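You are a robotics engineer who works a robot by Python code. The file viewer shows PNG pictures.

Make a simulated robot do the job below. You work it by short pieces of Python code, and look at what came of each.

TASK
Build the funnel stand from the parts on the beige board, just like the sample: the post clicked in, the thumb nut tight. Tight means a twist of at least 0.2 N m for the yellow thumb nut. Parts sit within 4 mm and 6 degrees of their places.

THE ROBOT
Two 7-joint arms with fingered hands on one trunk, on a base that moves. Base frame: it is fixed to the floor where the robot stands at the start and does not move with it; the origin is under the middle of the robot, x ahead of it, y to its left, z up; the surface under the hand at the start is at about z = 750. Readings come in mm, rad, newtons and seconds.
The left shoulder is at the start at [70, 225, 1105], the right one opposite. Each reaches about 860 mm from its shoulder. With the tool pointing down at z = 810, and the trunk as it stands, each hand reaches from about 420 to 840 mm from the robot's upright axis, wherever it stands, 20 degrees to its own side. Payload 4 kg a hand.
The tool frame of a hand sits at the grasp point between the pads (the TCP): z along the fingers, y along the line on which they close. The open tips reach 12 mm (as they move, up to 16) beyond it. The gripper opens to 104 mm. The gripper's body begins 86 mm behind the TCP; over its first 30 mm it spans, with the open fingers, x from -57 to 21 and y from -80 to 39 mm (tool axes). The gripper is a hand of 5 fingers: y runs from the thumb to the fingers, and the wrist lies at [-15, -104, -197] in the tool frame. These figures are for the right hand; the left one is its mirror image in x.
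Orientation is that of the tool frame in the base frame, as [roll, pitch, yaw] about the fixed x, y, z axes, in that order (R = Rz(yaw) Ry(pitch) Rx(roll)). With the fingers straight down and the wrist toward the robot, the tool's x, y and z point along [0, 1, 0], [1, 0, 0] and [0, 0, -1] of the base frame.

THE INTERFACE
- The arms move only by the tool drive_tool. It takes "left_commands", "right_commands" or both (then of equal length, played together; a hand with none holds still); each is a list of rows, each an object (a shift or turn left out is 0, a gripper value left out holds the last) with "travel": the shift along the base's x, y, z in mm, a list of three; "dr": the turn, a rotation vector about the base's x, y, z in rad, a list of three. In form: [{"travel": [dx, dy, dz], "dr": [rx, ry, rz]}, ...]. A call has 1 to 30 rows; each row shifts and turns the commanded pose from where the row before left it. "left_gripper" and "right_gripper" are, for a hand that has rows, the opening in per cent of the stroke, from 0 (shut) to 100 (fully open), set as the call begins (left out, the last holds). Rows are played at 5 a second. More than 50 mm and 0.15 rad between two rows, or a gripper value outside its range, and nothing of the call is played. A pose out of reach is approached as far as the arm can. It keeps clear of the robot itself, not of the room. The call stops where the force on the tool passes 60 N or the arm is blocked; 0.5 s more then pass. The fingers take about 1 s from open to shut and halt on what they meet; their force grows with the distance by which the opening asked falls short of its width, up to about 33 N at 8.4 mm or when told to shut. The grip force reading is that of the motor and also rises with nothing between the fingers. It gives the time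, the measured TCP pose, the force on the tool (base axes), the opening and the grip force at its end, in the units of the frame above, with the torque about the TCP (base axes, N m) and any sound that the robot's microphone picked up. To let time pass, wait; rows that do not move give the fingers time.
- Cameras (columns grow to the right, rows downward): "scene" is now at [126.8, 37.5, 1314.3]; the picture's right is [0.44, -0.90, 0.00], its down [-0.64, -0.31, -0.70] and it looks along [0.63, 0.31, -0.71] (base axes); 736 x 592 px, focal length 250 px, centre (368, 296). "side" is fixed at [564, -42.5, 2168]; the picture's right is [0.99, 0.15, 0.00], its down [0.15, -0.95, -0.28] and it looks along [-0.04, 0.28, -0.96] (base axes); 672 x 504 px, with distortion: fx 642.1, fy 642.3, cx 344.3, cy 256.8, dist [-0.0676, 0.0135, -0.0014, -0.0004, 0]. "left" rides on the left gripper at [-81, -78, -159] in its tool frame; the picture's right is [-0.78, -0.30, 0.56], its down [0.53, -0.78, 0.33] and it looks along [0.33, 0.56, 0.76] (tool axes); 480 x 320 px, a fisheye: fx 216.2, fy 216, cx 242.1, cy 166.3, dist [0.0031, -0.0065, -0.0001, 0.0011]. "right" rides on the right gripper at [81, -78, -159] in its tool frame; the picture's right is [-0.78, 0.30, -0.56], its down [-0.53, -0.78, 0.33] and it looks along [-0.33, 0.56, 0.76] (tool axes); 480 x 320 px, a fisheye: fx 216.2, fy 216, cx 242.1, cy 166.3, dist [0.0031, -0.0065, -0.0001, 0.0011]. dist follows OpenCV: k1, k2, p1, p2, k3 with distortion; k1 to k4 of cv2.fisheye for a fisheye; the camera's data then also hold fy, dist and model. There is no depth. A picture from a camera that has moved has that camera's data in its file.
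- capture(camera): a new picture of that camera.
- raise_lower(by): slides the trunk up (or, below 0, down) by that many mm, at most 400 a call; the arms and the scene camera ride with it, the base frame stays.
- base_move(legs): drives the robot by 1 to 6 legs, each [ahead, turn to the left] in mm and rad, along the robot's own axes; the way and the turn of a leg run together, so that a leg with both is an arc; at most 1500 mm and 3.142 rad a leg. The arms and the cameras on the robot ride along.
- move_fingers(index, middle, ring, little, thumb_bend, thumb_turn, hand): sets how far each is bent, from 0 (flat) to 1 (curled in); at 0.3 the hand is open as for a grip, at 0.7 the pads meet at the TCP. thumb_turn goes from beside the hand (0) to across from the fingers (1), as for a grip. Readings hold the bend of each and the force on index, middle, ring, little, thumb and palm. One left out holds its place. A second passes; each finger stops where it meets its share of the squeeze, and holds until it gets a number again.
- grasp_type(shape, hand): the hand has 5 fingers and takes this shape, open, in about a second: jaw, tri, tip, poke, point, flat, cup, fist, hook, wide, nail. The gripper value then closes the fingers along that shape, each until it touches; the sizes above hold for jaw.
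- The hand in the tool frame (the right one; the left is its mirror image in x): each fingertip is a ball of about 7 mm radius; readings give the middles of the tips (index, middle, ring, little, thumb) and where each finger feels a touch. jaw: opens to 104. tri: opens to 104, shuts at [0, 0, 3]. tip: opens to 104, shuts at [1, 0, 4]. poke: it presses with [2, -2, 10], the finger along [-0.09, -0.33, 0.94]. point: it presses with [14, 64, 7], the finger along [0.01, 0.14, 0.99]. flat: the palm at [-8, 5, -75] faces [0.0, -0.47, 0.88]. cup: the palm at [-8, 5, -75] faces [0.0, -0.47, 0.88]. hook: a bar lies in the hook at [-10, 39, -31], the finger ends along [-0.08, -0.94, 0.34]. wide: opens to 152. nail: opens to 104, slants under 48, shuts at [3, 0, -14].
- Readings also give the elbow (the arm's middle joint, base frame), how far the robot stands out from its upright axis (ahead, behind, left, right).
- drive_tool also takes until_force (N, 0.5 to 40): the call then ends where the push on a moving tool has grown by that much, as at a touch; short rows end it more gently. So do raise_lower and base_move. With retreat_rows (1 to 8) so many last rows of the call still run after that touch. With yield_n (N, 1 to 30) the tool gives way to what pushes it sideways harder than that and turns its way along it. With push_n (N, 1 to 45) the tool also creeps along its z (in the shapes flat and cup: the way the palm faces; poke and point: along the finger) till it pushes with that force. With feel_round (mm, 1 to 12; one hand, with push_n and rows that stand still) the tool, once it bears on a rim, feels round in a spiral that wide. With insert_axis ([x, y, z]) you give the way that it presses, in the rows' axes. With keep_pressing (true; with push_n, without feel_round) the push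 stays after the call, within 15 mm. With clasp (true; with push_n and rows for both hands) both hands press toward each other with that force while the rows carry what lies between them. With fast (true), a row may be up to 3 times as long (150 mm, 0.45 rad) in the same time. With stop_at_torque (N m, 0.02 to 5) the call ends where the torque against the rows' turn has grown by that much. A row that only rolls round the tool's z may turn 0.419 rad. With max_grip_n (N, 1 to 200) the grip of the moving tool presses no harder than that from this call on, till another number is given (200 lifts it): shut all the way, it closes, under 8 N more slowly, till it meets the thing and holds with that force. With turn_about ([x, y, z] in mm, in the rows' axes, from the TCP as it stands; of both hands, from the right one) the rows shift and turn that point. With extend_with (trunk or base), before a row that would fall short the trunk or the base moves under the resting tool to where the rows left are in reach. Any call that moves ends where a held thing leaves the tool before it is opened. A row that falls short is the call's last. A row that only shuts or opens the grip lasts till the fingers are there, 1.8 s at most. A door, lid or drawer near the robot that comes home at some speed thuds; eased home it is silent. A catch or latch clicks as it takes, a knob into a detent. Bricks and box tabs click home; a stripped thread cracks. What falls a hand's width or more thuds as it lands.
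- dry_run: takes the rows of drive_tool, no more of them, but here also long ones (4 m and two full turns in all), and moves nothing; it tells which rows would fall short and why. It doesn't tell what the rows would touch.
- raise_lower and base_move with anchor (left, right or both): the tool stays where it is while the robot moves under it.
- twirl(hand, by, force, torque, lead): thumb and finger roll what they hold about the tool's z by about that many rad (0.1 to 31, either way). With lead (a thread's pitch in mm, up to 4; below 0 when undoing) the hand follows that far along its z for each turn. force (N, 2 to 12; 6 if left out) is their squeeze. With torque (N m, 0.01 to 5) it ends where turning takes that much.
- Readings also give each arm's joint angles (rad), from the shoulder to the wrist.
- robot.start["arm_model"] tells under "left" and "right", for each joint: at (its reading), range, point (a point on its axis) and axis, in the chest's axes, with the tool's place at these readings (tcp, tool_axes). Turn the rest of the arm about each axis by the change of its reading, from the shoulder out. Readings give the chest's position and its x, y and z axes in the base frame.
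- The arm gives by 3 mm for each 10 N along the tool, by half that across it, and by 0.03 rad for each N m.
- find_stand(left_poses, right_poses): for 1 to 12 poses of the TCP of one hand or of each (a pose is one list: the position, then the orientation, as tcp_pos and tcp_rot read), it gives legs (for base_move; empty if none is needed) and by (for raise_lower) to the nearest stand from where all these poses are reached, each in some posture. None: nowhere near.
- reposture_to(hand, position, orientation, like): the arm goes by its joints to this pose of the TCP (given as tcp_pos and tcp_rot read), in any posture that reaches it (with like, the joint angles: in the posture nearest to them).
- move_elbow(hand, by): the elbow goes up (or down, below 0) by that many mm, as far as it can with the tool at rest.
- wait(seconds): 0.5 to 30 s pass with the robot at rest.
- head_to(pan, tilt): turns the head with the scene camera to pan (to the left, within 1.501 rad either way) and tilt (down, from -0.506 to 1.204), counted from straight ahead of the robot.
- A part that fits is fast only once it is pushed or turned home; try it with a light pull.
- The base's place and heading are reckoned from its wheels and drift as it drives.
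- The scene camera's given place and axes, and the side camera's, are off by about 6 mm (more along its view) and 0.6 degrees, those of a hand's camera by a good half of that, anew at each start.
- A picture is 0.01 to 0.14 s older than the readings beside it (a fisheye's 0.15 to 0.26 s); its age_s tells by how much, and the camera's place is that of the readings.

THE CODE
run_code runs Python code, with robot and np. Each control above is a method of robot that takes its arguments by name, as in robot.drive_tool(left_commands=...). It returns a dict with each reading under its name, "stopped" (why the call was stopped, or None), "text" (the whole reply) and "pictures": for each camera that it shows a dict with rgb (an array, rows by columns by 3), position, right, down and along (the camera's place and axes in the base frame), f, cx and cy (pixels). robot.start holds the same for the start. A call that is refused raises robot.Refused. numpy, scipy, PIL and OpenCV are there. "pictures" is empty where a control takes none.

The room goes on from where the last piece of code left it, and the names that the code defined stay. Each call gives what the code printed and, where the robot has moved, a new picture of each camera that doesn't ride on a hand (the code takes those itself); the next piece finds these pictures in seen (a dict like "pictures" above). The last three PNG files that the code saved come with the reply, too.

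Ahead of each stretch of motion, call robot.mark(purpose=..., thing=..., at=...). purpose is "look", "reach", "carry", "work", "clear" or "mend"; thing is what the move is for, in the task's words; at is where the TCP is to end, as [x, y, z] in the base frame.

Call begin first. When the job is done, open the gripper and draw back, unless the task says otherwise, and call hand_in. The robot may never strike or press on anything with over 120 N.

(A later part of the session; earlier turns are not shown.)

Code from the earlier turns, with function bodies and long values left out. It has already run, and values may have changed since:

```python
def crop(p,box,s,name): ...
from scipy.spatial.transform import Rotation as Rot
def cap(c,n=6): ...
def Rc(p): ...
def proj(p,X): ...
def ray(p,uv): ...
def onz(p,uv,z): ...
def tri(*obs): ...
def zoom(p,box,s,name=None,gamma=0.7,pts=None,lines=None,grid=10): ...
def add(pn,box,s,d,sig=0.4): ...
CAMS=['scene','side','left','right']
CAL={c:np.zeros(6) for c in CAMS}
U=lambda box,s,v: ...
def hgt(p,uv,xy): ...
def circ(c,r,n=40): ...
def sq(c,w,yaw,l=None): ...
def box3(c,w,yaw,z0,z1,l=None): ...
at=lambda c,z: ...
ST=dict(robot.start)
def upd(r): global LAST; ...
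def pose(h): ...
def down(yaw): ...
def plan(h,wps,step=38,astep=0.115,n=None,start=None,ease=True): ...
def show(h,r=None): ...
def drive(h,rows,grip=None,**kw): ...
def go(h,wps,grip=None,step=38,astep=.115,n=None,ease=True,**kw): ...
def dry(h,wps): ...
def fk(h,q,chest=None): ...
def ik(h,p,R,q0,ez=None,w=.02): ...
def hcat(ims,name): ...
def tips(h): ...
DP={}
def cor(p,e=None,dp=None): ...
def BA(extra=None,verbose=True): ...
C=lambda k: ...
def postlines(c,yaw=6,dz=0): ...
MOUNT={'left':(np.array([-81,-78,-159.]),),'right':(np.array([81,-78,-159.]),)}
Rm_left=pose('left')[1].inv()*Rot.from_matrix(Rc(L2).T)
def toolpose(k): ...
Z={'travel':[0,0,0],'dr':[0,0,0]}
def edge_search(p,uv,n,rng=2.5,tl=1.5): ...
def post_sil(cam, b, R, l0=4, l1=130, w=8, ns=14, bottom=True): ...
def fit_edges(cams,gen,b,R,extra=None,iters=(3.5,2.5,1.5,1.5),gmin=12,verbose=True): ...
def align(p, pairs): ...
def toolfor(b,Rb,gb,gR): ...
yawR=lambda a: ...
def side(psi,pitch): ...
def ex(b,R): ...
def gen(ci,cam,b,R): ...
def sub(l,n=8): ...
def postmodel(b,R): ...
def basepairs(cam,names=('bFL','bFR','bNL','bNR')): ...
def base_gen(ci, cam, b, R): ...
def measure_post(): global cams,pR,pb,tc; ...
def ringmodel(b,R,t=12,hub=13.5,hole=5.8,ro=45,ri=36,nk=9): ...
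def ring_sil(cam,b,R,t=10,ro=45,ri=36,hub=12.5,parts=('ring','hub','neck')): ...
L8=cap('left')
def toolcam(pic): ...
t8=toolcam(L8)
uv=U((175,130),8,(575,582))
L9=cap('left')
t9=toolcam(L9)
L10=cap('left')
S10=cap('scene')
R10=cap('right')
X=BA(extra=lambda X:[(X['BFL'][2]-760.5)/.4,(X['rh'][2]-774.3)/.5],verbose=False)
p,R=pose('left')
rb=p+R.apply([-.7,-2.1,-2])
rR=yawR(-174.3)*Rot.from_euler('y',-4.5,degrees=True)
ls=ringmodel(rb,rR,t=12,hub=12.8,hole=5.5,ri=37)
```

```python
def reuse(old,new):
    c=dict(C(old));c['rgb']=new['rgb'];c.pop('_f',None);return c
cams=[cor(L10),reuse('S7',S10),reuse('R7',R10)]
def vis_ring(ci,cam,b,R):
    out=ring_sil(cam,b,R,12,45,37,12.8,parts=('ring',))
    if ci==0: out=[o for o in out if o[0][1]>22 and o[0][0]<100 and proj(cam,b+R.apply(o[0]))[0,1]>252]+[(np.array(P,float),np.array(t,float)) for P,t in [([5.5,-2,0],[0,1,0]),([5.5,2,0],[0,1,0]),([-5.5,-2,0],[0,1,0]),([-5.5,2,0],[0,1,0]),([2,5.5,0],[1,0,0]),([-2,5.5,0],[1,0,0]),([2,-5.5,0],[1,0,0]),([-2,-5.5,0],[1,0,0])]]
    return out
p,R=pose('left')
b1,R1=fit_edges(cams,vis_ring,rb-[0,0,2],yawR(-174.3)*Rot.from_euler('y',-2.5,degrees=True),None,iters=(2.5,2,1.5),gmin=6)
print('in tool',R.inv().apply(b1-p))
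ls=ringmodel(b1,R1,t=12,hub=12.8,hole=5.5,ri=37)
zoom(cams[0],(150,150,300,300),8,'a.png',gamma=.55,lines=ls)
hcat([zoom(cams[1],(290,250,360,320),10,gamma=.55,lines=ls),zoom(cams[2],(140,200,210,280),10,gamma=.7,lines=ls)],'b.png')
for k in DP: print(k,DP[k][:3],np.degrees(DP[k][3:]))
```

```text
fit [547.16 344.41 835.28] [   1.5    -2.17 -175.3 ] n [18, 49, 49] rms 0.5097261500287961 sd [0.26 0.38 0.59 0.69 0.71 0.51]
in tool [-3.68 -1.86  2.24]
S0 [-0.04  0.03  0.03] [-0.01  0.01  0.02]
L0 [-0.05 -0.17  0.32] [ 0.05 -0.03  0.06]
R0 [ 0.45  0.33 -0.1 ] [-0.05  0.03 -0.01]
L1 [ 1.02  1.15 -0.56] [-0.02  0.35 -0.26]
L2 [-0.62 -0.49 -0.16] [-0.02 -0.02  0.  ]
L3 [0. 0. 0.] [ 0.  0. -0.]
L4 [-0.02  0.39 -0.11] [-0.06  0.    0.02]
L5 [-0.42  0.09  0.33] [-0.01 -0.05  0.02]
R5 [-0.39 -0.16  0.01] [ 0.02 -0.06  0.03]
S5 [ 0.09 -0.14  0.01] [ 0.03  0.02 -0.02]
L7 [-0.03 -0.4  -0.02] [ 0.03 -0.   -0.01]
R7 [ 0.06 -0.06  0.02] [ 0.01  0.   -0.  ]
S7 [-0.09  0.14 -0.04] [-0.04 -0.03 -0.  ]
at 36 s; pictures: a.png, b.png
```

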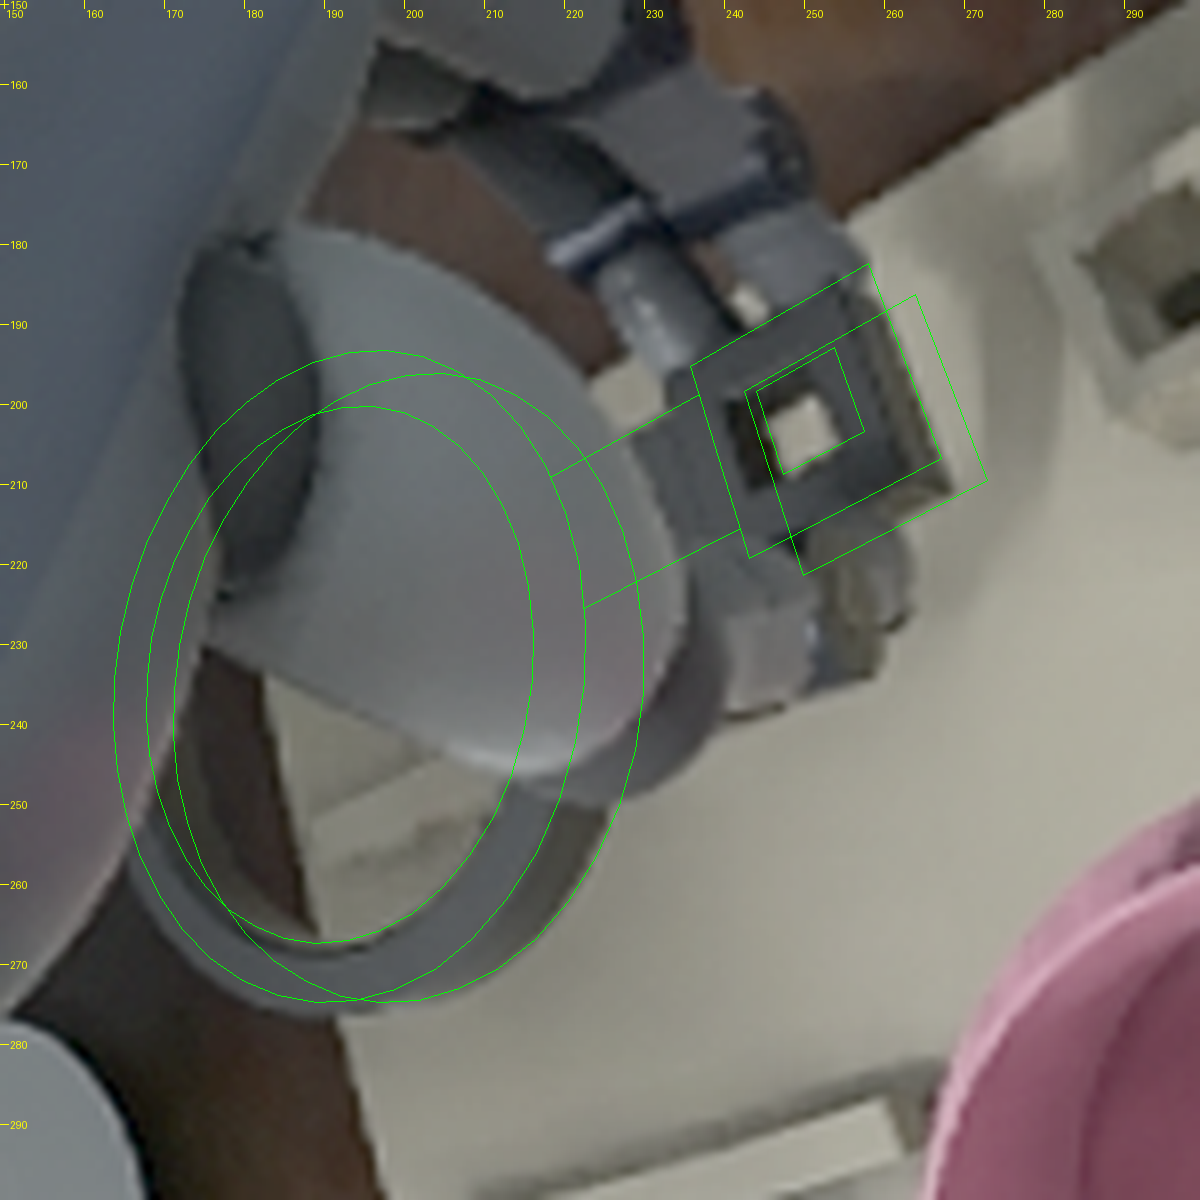

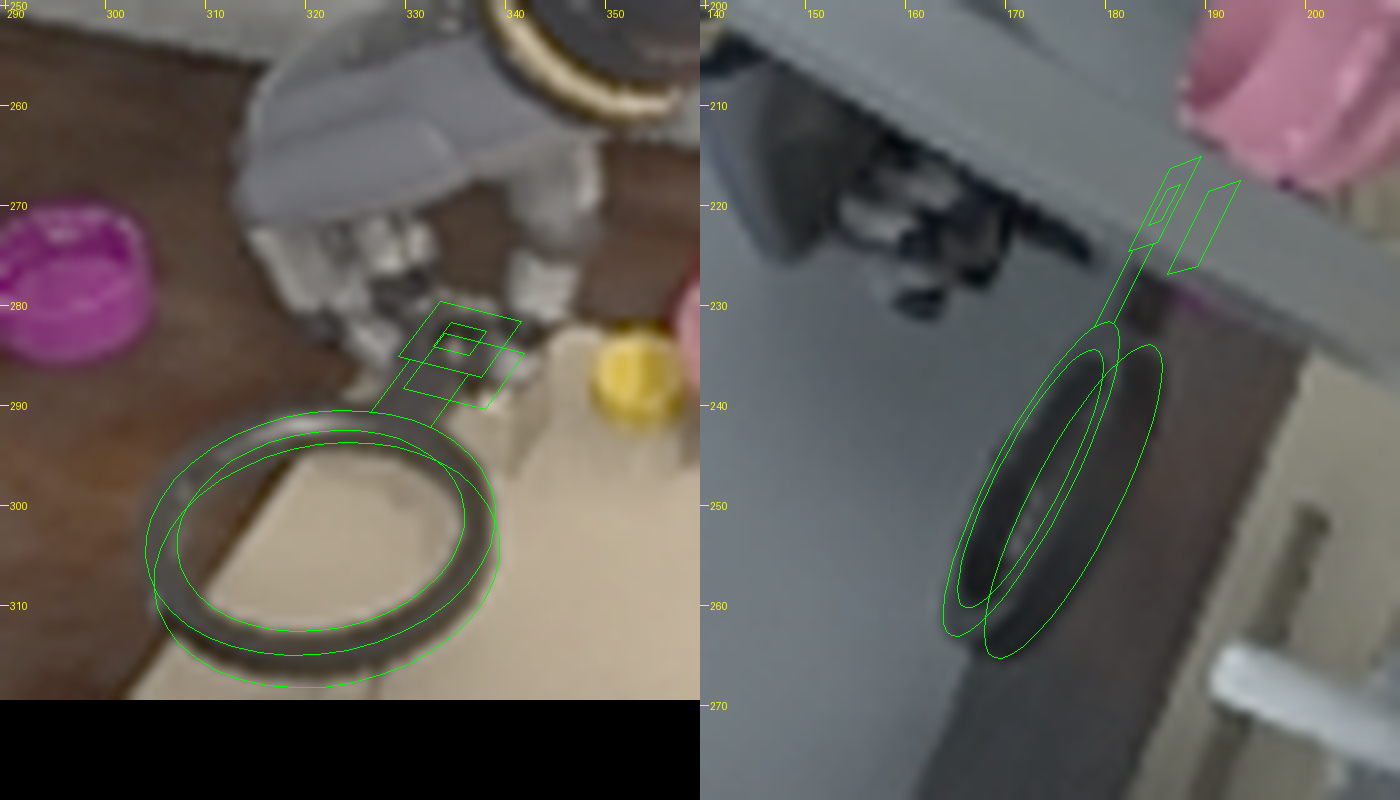

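```python
p,R=pose('left')
gb=np.array([-.5,-2.1,0.]);gR=R.inv()*yawR(-174.5)*Rot.from_euler('y',-2.5,degrees=True)
wt=toolfor([509.8,103.9,1021],yawR(5.4),gb,gR);print(wt[0],np.degrees(wt[1].as_euler('xyz')))
wps=[([538,320,930],down(55)),([528,250,1010],down(-5)),([514,150,1034],down(-62)),wt]
rows=plan('left',wps,astep=.135);print(len(rows))
d=robot.dry_run(left_commands=rows);print(d['text'])
if len(rows)<=30 and 'every row is in reach' in d['text']:
    drive('left',rows);print(ST['left_joint angles'],ST['left_fingertips'],ST['left_touch'])
    L11=cap('left');S11=cap('scene');R11=cap('right');D11=cap('side')
    p,R=pose('left');rb,rR=p+R.apply(gb),R*gR
    pl=postmodel(at(X['stud2'],X['stud2'][2]-226),yawR(5.4))
    ls=ringmodel(rb,rR,t=12,hub=12.8,hole=5.5,ri=37)+pl
    zoom(cor(L11),(160,150,340,300),7,'a.png',gamma=.6,lines=ls,pts=[X[k] for k in('b2FL','b2FR','b2NL','b2NR')])
    hcat([zoom(reuse('S7',S11),(395,220,465,300),10,gamma=.6,lines=ls),zoom(reuse('D7',D11),(300,325,400,400),7,gamma=.6,lines=ls)],'b.png')
    zoom(reuse('R7',R11),(80,90,190,215),9,'c.png',gamma=.7,lines=ls)
```

```text
[ 510.5   101.86 1020.97] [-179.84    2.61    5.61]
26
every row is in reach
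left fingertips at the last pose, as now bent (base frame): [[502.0, 86.0, 1017.0], [520.0, 87.0, 1017.0], [537.0, 110.0, 1085.0], [549.0, 111.0, 1090.0], [508.0, 122.0, 1018.0]]
left t 41.4 pos [ 510.5  101.4 1021.4] rpy [ -0.09   2.46 -84.44] F [0.4, -0.3, -0.2] T [0.01, 0.01, -0.03] w 18.6 gf 15.8 ff [8.1, 7.2, 0.0, 0.0, 15.4, 0.1] elbow [316.8, 436.5, 1170.7] stopped None
    left joints allow a turn about the tool's z of [2.269, -3.84]
[1.815, 0.752, -1.585, 1.639, 2.154, -1.189, -0.611] [[-8.3, 16.6, 4.1], [8.7, 16.6, 4.4], [25.8, -3.6, -65.9], [37.3, -4.9, -71.4], [-0.3, -19.4, 3.1]] [[-8.2, 11.2, 4.2], [9.2, 10.9, 4.2], None, None, [-0.6, -14.0, 2.9]]
at 41 s; pictures: scene, side, a.png, b.png, c.png
```

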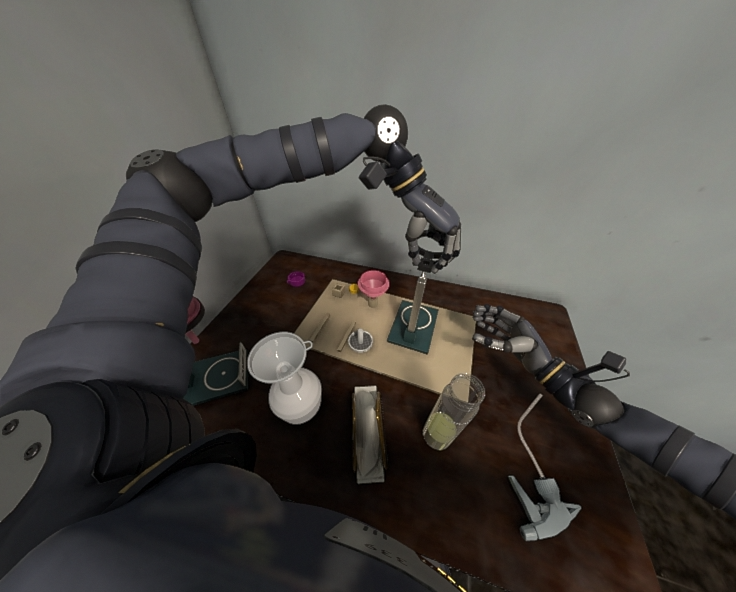

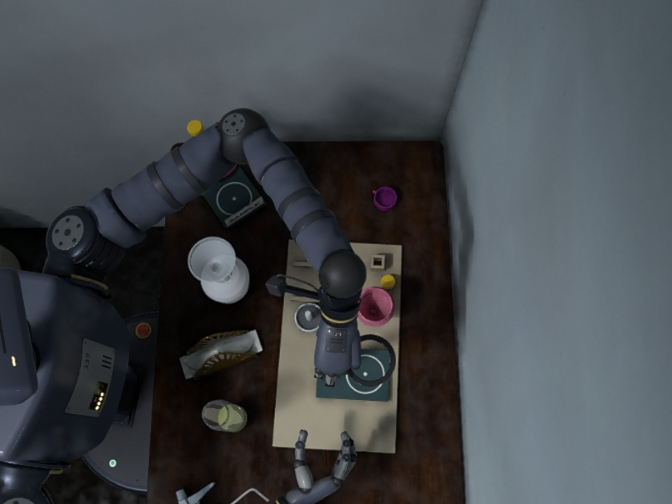

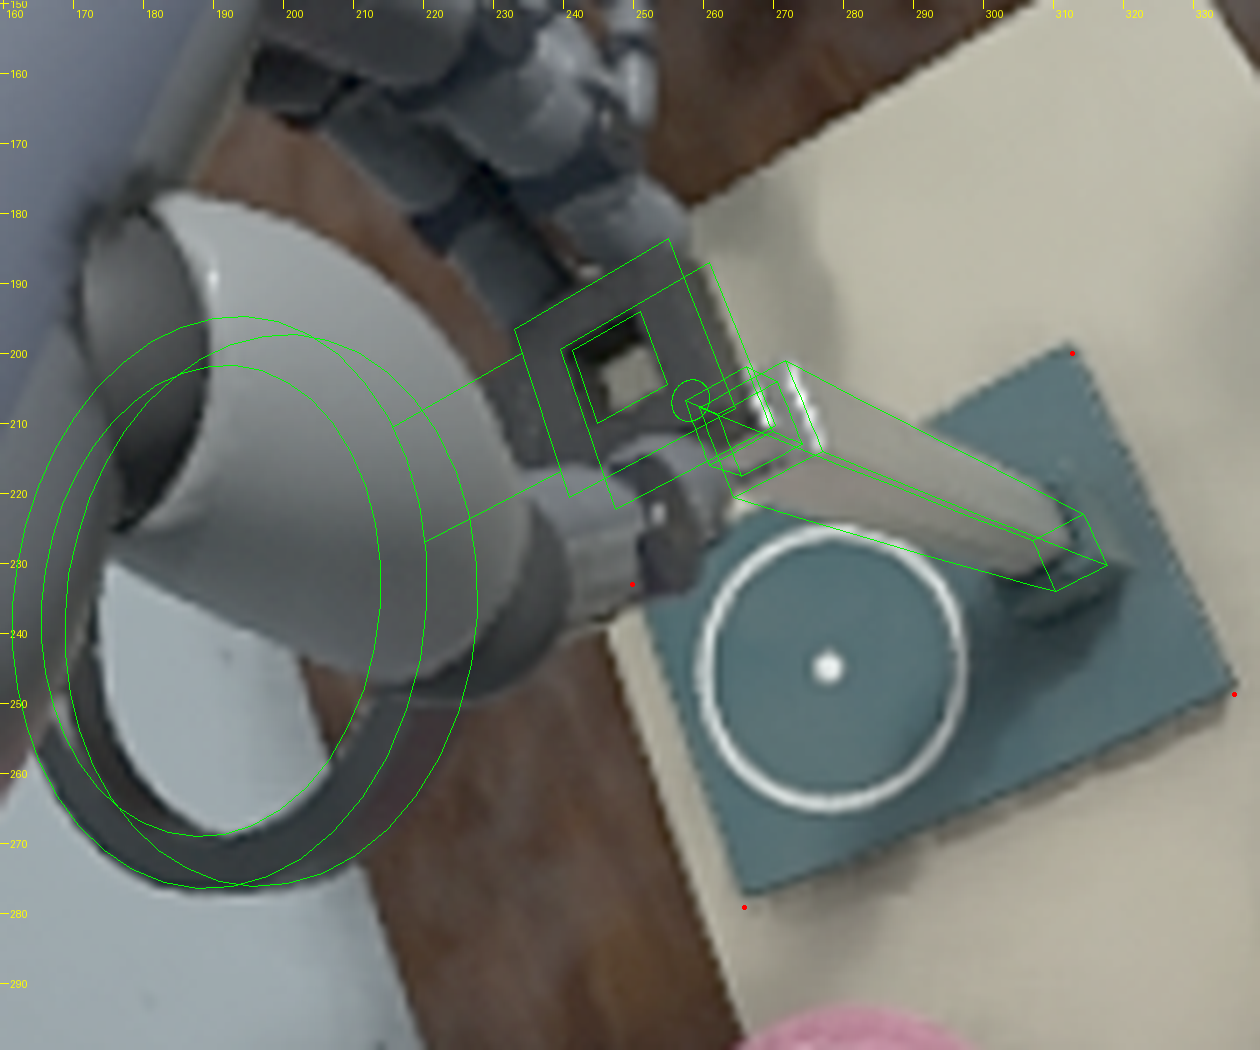

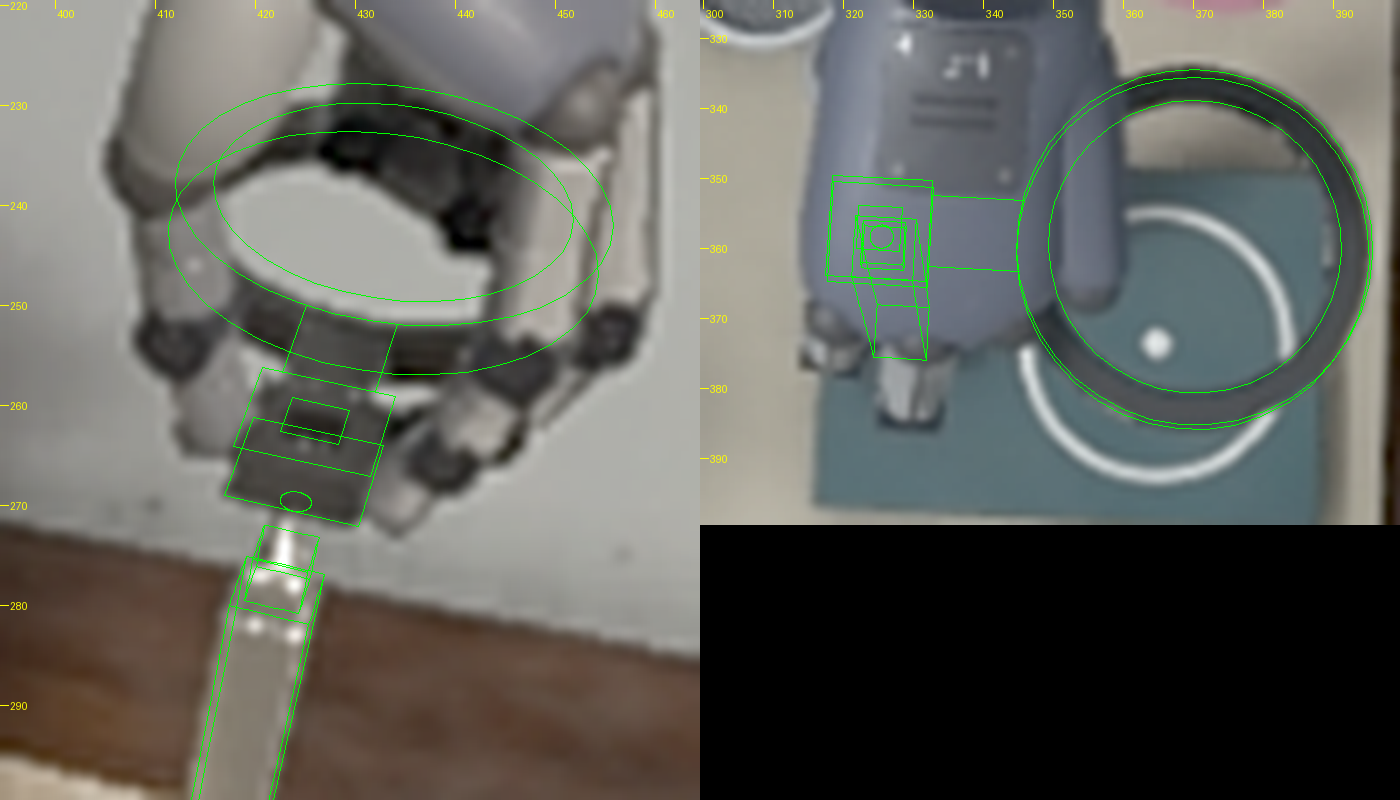

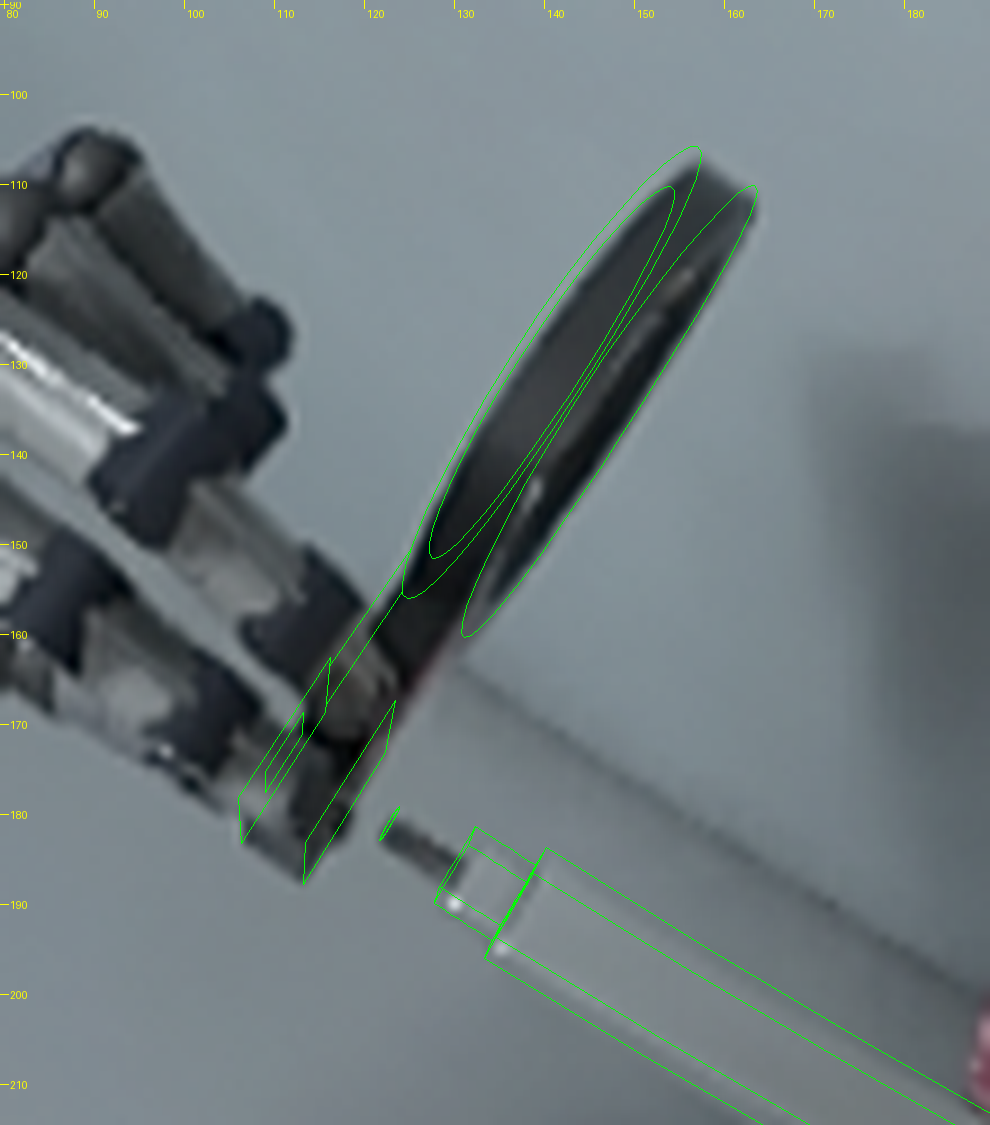

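```python
c0=align(L11,[('b2NR',U((160,150),7,(1070,342))),('b2NL',U((160,150),7,(1238,686))),('b2FL',U((160,150),7,(746,893)))])
cams=[cor(L11),reuse('S7',S11),reuse('R7',R11),reuse('D7',D11)]
def genp(ci,cam,b,R):
    if ci==3: return []
    return post_sil(cam,b,R,l0=[60,60,100][ci],l1=[195,195,200][ci],bottom=False)
z0=X['stud2'][2]-226.5
qb,qR_=fit_edges(cams,genp,at(X['stud2'],z0),yawR(5.4),lambda b,R:np.r_[(b[2]-z0)/.1,(R*yawR(-5.4)).as_rotvec()/[.004,.004,.01]],iters=(1.5,1.5),gmin=6)
top=qb+qR_.apply([0,0,208]);print('tenon',top)
def vis_ring(ci,cam,b,R):
    out=ring_sil(cam,b,R,10.5,45,37,12.5,parts=('ring',))
    if ci==0: out=[o for o in out if o[0][1]>22 and o[0][0]<100 and proj(cam,b+R.apply(o[0]))[0,1]>252]
    if ci==1: out=[o for o in ring_sil(cam,b,R,10.5,45,37,12.5,parts=('hub',)) if o[0][0]<-12]
    if ci==2:
        out=[o for i,o in enumerate(out) if i%2==0 and o[0][0]>60]
    if ci==3: out=[o for o in out if o[0][0]>75]
    return out
b1,R1=fit_edges(cams,vis_ring,rb-[0,0,1],rR,None,iters=(1.5,1.5),gmin=6)
print('offset ring-post',b1-top)
pl=postmodel(qb,qR_);ls=ringmodel(b1,R1,t=10.5,hub=12.5,hole=5.5,ri=37)+pl
hcat([zoom(cams[0],(225,175,290,230),12,gamma=.5,lines=ls),zoom(cams[0],(232,175,285,230),12,gamma=.5)],'a.png')
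hcat([zoom(cams[2],(98,150,150,205),13,gamma=.6,lines=ls),zoom(cams[1],(408,248,445,295),14,gamma=.6,lines=ls)],'b.png')
```

```text
align [-0.09  0.69 -0.17] [-0.3  -0.01  0.04] 0.5804010234437555
fit [506.97 104.36 774.99] [-0.03  0.86  3.48] n [26, 28, 27, 0] rms 0.5531992668355452 sd [0.76 0.41 0.1  0.29 0.58 2.09]
tenon [510.09 104.67 982.97]
fit [ 509.11  103.77 1020.1 ] [0.88 0.14 5.5 ] n [12, 3, 20, 32] rms 0.3377267671834723 sd [ 1.18 12.08  0.58  0.44  0.62 15.16]
offset ring-post [-0.97 -0.9  37.14]
at 41 s; pictures: a.png, b.png
```

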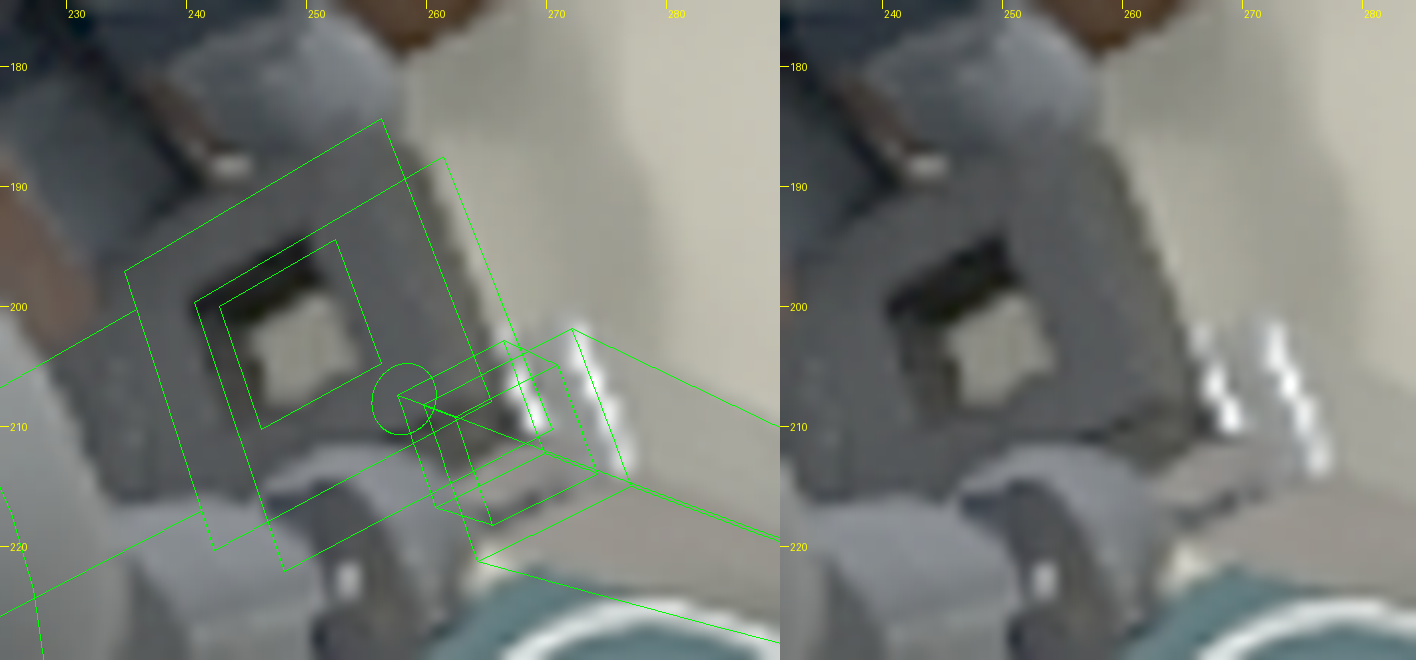

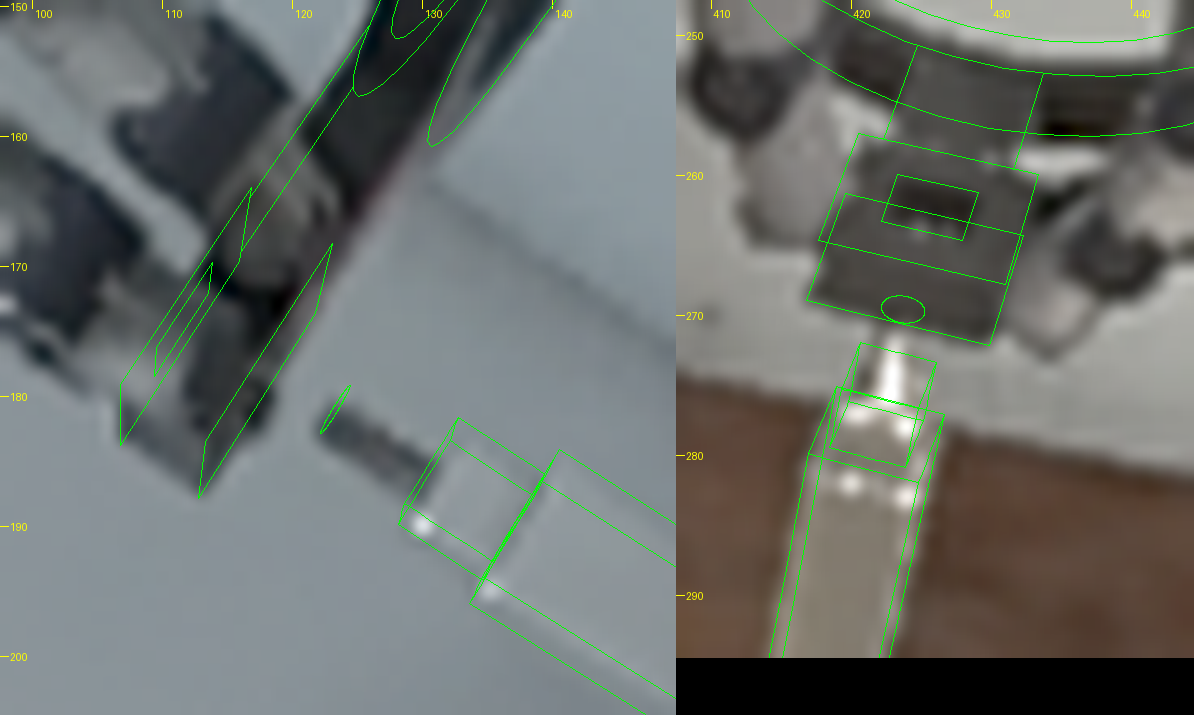

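```python
rows=[{'travel':[0.1,1.2,-4],'dr':[-0.008,0,0]}]+[{'travel':[0,0,-4],'dr':[0,0,0]}]*4+[{'travel':[0,0,-2.5],'dr':[0,0,0]}]*7
drive('left',rows,until_force=3)
print(ST['left_fingertips'],ST['left_touch'])
def look_top():
    global L12,S12,R12
    L12=cap('left');S12=cap('scene');R12=cap('right')
    hcat([zoom(L12,(222,170,290,235),11,gamma=.5),zoom(S12,(405,250,450,300),13,gamma=.6)],'a.png')
    zoom(reuse('R7',R12),(105,115,195,215),11,'b.png',gamma=.7,lines=pl)
look_top()
```

```text
left t 44.3 pos [509.2 102.9 988.7] rpy [ -0.09   2.35 -84.33] F [1.0, -1.9, 0.1] T [-0.02, 0.0, -0.02] w 18.6 gf 15.8 ff [8.8, 8.1, 0.0, 0.0, 14.6, 0.0] elbow [316.0, 441.5, 1154.7] stopped stopped in row 12 (left hand): the force on the tool changed by as much as was asked; the commanded pose now lies on the row's line, as far along as the tool got
    left joints allow a turn about the tool's z of [2.269, -3.84]
    stopped in row 12 (left hand) the force on the tool changed by as much as was asked; the commanded pose now lies on the row's line, as far along as the tool got
[[-8.3, 16.6, 4.1], [8.7, 16.6, 4.4], [25.8, -3.6, -65.9], [37.3, -4.9, -71.4], [-0.3, -19.4, 3.1]] [[-7.7, 10.2, 4.1], [8.3, 10.8, 4.1], None, None, [-0.3, -15.6, 3.9]]
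at 44 s; pictures: scene, side, a.png, b.png
```

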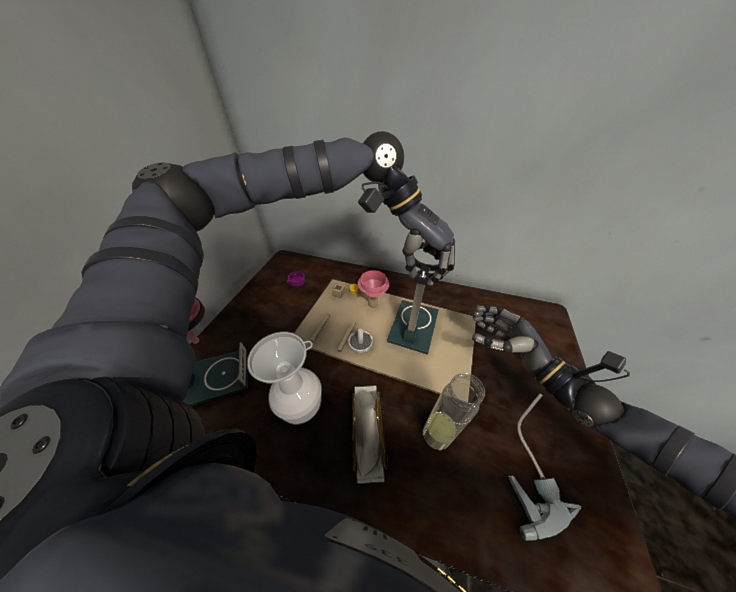

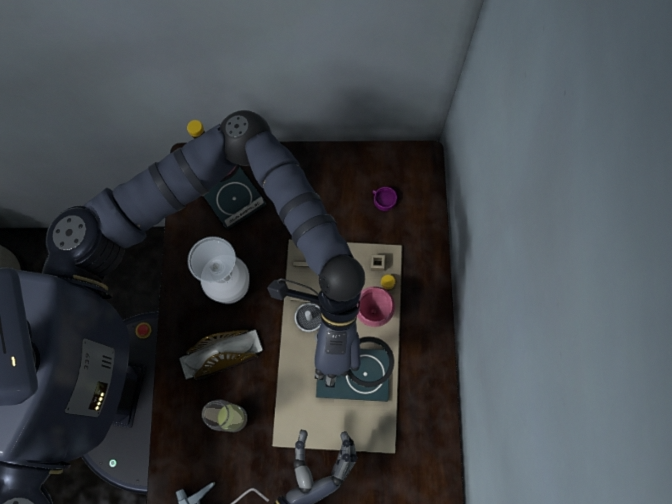

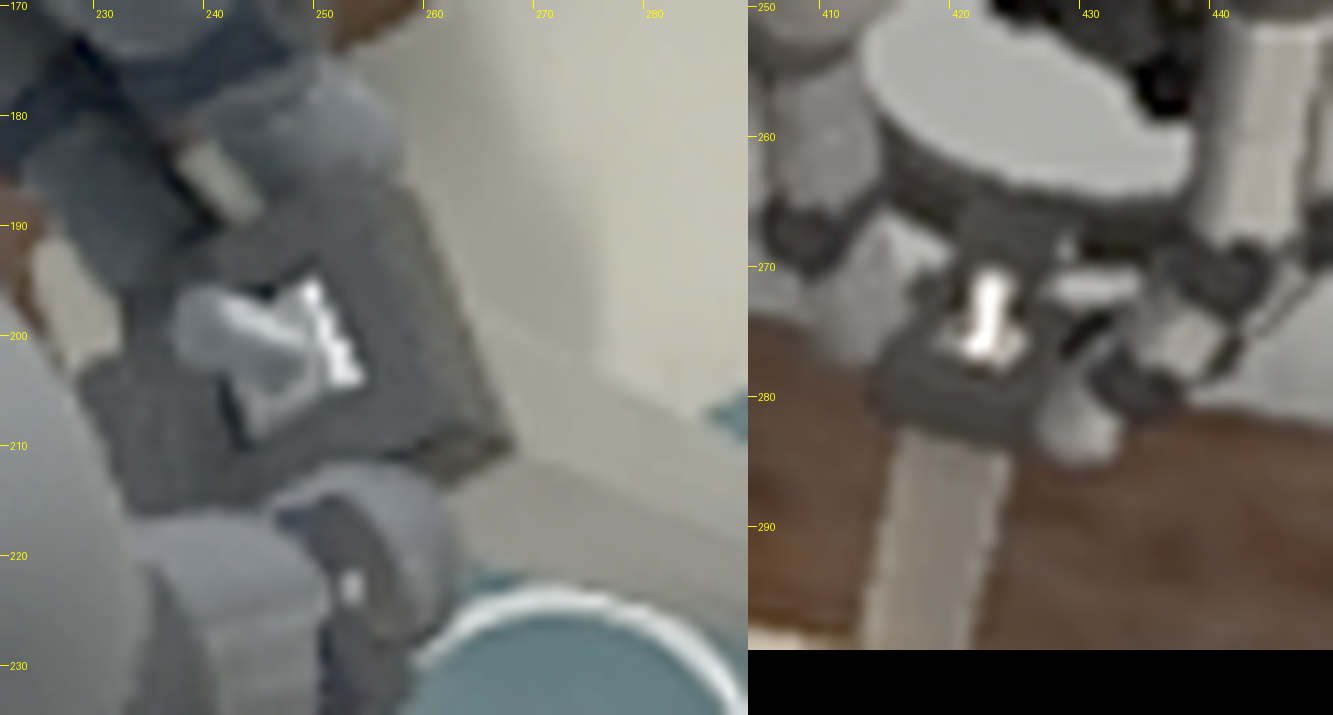

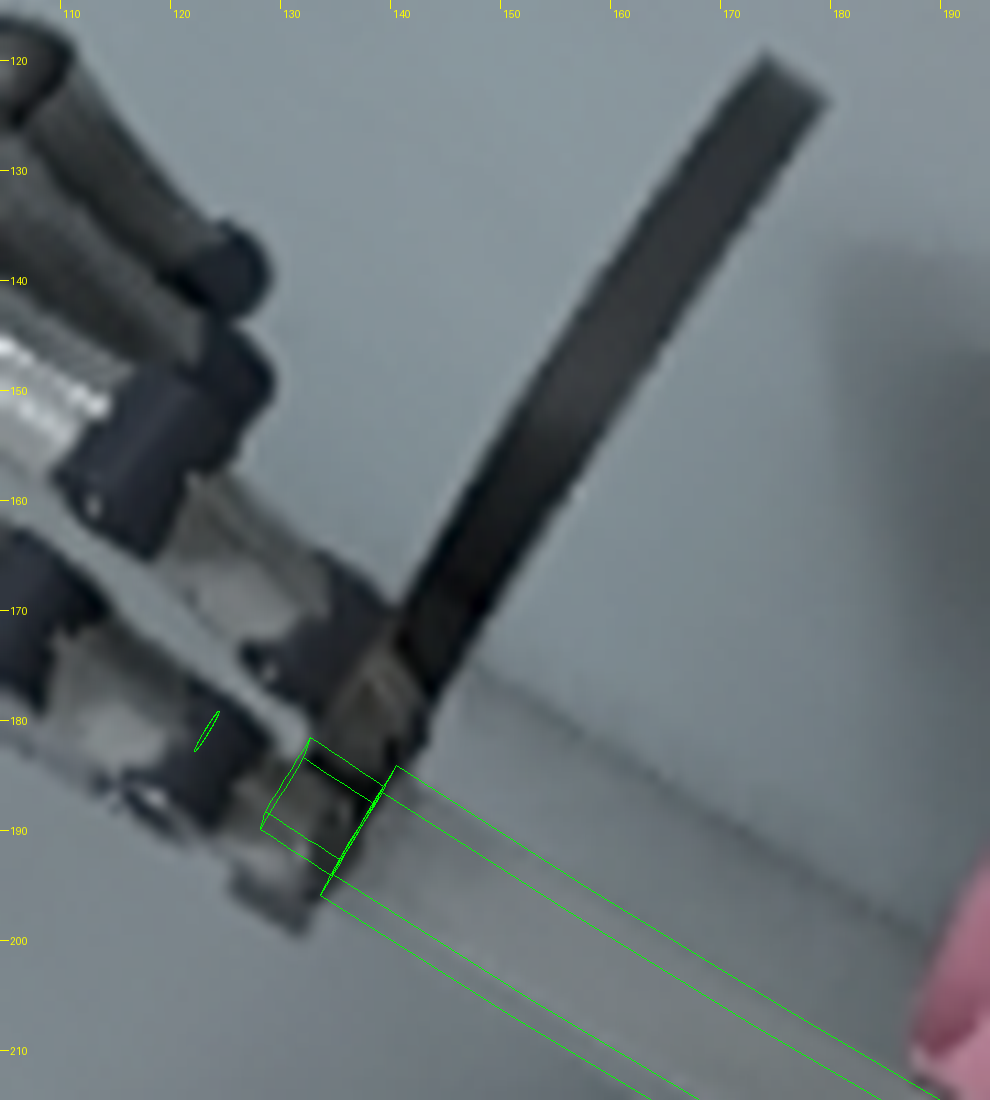

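```python
robot.mark(purpose='clear',thing='ring arm',at=[509,110,1040])
p,R=pose('left')
drive('left',[Z,Z]+plan('left',[(p+[0,0,25],None),(p+[0,8,52],None)],step=20),grip=42)
S13=cap('scene');R13=cap('right');L13=cap('left');D13=cap('side')
robot.mark(purpose='reach',thing='thumb nut',at=[609,321.5,778])
upd(robot.grasp_type(shape='tip',hand='left'));print(ST['left_fingertips'])
upd(robot.grasp_type(shape='tri',hand='right'));print(ST['right_fingertips'])
hcat([zoom(L13,(200,170,320,290),7,gamma=.5),zoom(S13,(400,235,455,300),10,gamma=.6)],'a.png')
zoom(reuse('R7',R13),(105,115,195,215),11,'b.png',gamma=.7,lines=pl)
lr=plan('left',[([560,230,1010],down(-35)),([603,312,910],down(-4)),([609.3,321.5,832],down(0))],n=16)
rr=plan('right',[([509.4,100.5,890],side(95.4,0))],n=16)
print(len(lr),len(rr),robot.dry_run(left_commands=lr,right_commands=rr)['text'])
```

```text
left t 46.9 pos [ 510.4  111.3 1041.7] rpy [ -0.09   2.35 -84.33] F [-0.4, 0.4, -0.2] T [0.02, -0.01, 0.01] w 44.7 gf 0.0 ff [0.1, 0.0, 0.0, 0.1, 0.0, 0.1] elbow [315.4, 440.8, 1172.7] stopped None
    left joints allow a turn about the tool's z of [2.094, -3.84]
[[0.2, 57.0, 3.0], [8.6, -4.1, -44.8], [25.0, -7.4, -54.9], [36.6, -7.7, -62.9], [-0.1, -59.3, 2.4]]
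[[9.0, 57.5, 3.7], [-9.1, 58.0, 3.7], [-25.1, -6.9, -54.3], [-36.2, -8.0, -57.3], [-0.3, -58.8, 1.8]]
16 16 every row is in reach
left fingertips at the last pose, as now bent (base frame): [[666.0, 321.0, 829.0], [604.0, 331.0, 878.0], [601.0, 347.0, 886.0], [600.0, 359.0, 893.0], [550.0, 322.0, 829.0]]
right fingertips at the last pose, as now bent (base frame): [[567.0, 110.0, 900.0], [568.0, 111.0, 882.0], [507.0, 46.0, 866.0], [507.0, 39.0, 855.0], [450.0, 98.0, 891.0]]
at 50 s; pictures: scene, side, a.png, b.png
```

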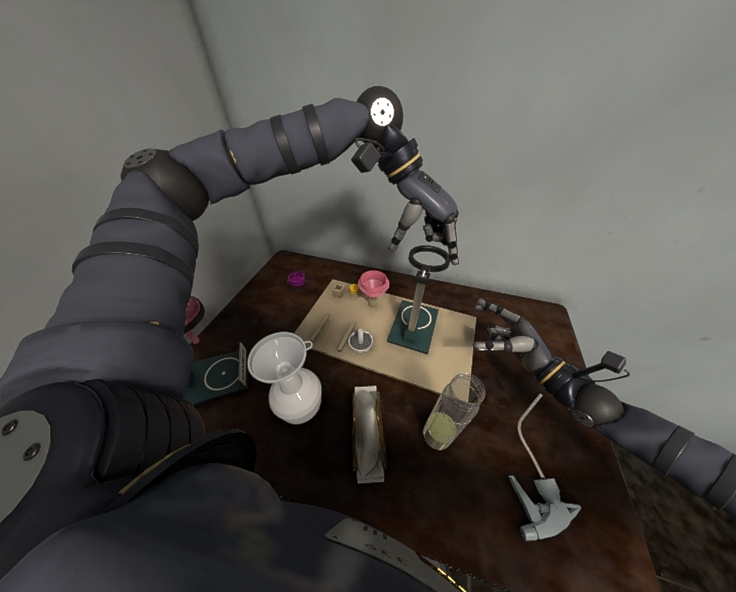

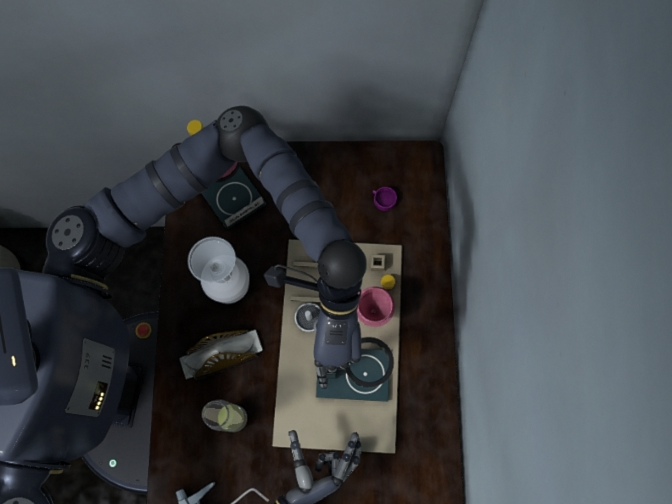

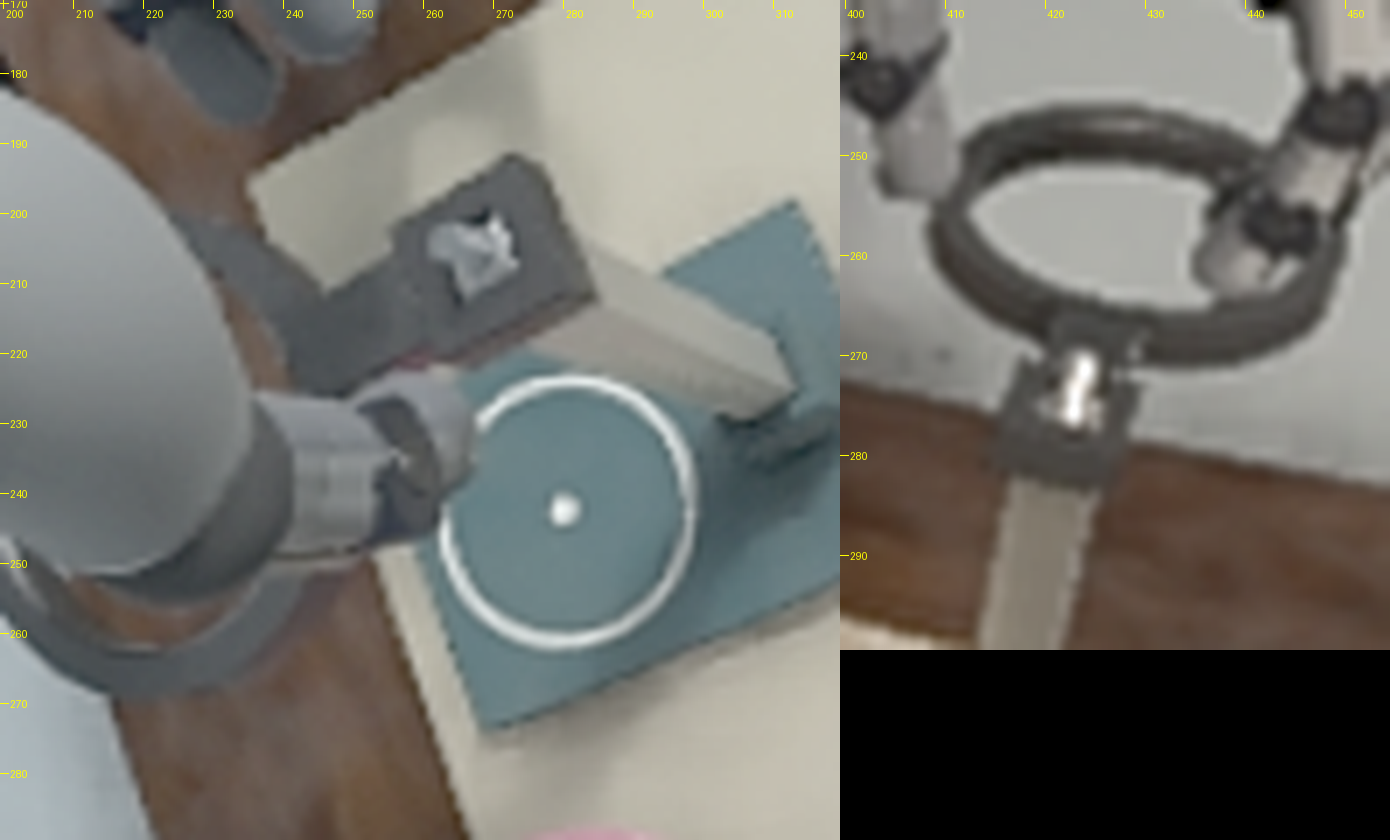

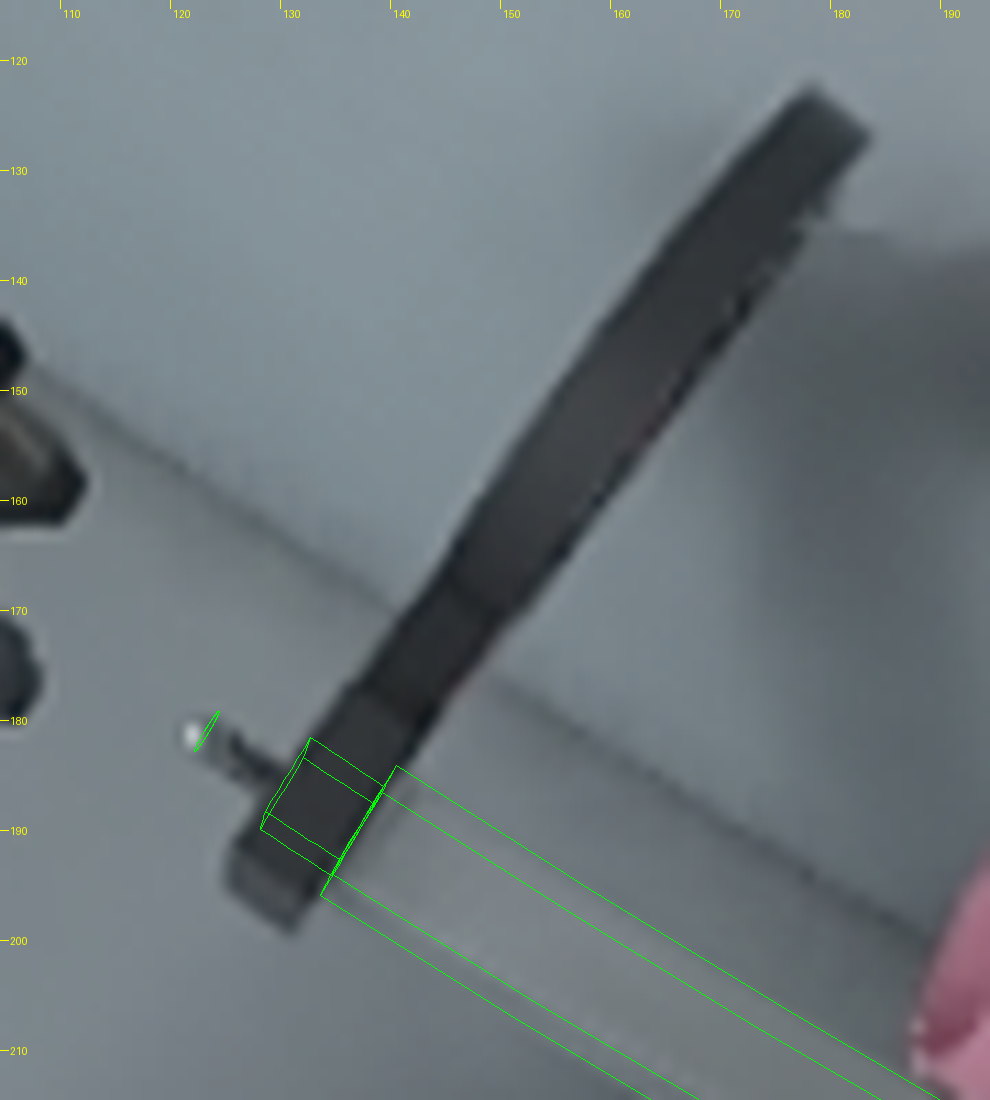

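```python
upd(robot.drive_tool(left_commands=lr,right_commands=rr,left_gripper=46,right_gripper=42));show('left');show('right');print(ST['left_fingertips'],ST['right_fingertips'])
L14=cap('left');S14=cap('scene');R14=cap('right');D14=cap('side')
ls=[circ(X['nut'],16),circ(at(X['nut'],763),16)]
zoom(cor(L14),(190,130,400,300),6,'a.png',gamma=.55,lines=ls,pts=list(tips('left'))+[X[k] for k in('hold','BFL','fun')])
zoom(cor(R14),(60,80,340,290),5,'b.png',gamma=.7,lines=pl,pts=list(tips('right')))
zoom(cor(D14),(295,335,400,430),10,'c.png',gamma=.6,lines=pl,pts=list(tips('right')))
```

```text
left t 55.5 pos [607.6 323.2 833.4] rpy [-0.15  0.11 -0.1 ] F [0.1, -0.5, -0.4] T [0.04, 0.03, 0.02] w 47.1 gf 0.2 ff [0.0, 0.0, 0.0, 0.0, 0.1, 0.0] elbow [255.3, 499.7, 1122.5] stopped None
    left joints allow a turn about the tool's z of [2.094, -2.793]
    right joints allow a turn about the tool's z of [5.934, -2.443]
right t 55.5 pos [508.6 101.3 889.4] rpy [-24.79 -89.84  29.98] F [0.7, -1.0, 0.1] T [-0.01, 0.0, 0.0] w 44.2 gf 0.1 ff [0.0, 0.0, 0.0, 0.0, 0.0, 0.0] elbow [231.4, -344.2, 846.9] stopped None
    left joints allow a turn about the tool's z of [2.094, -2.793]
    right joints allow a turn about the tool's z of [5.934, -2.443]
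[[0.2, 30.5, 3.8], [9.2, -3.7, -46.8], [25.0, -7.4, -54.9], [34.9, -8.0, -61.7], [-0.2, -32.0, 3.3]] [[9.2, 29.3, 3.9], [-8.7, 28.5, 3.7], [-24.9, -6.9, -54.1], [-37.1, -8.1, -61.1], [0.7, -30.1, 2.4]]
at 55 s; pictures: scene, side, a.png, b.png, c.png
```

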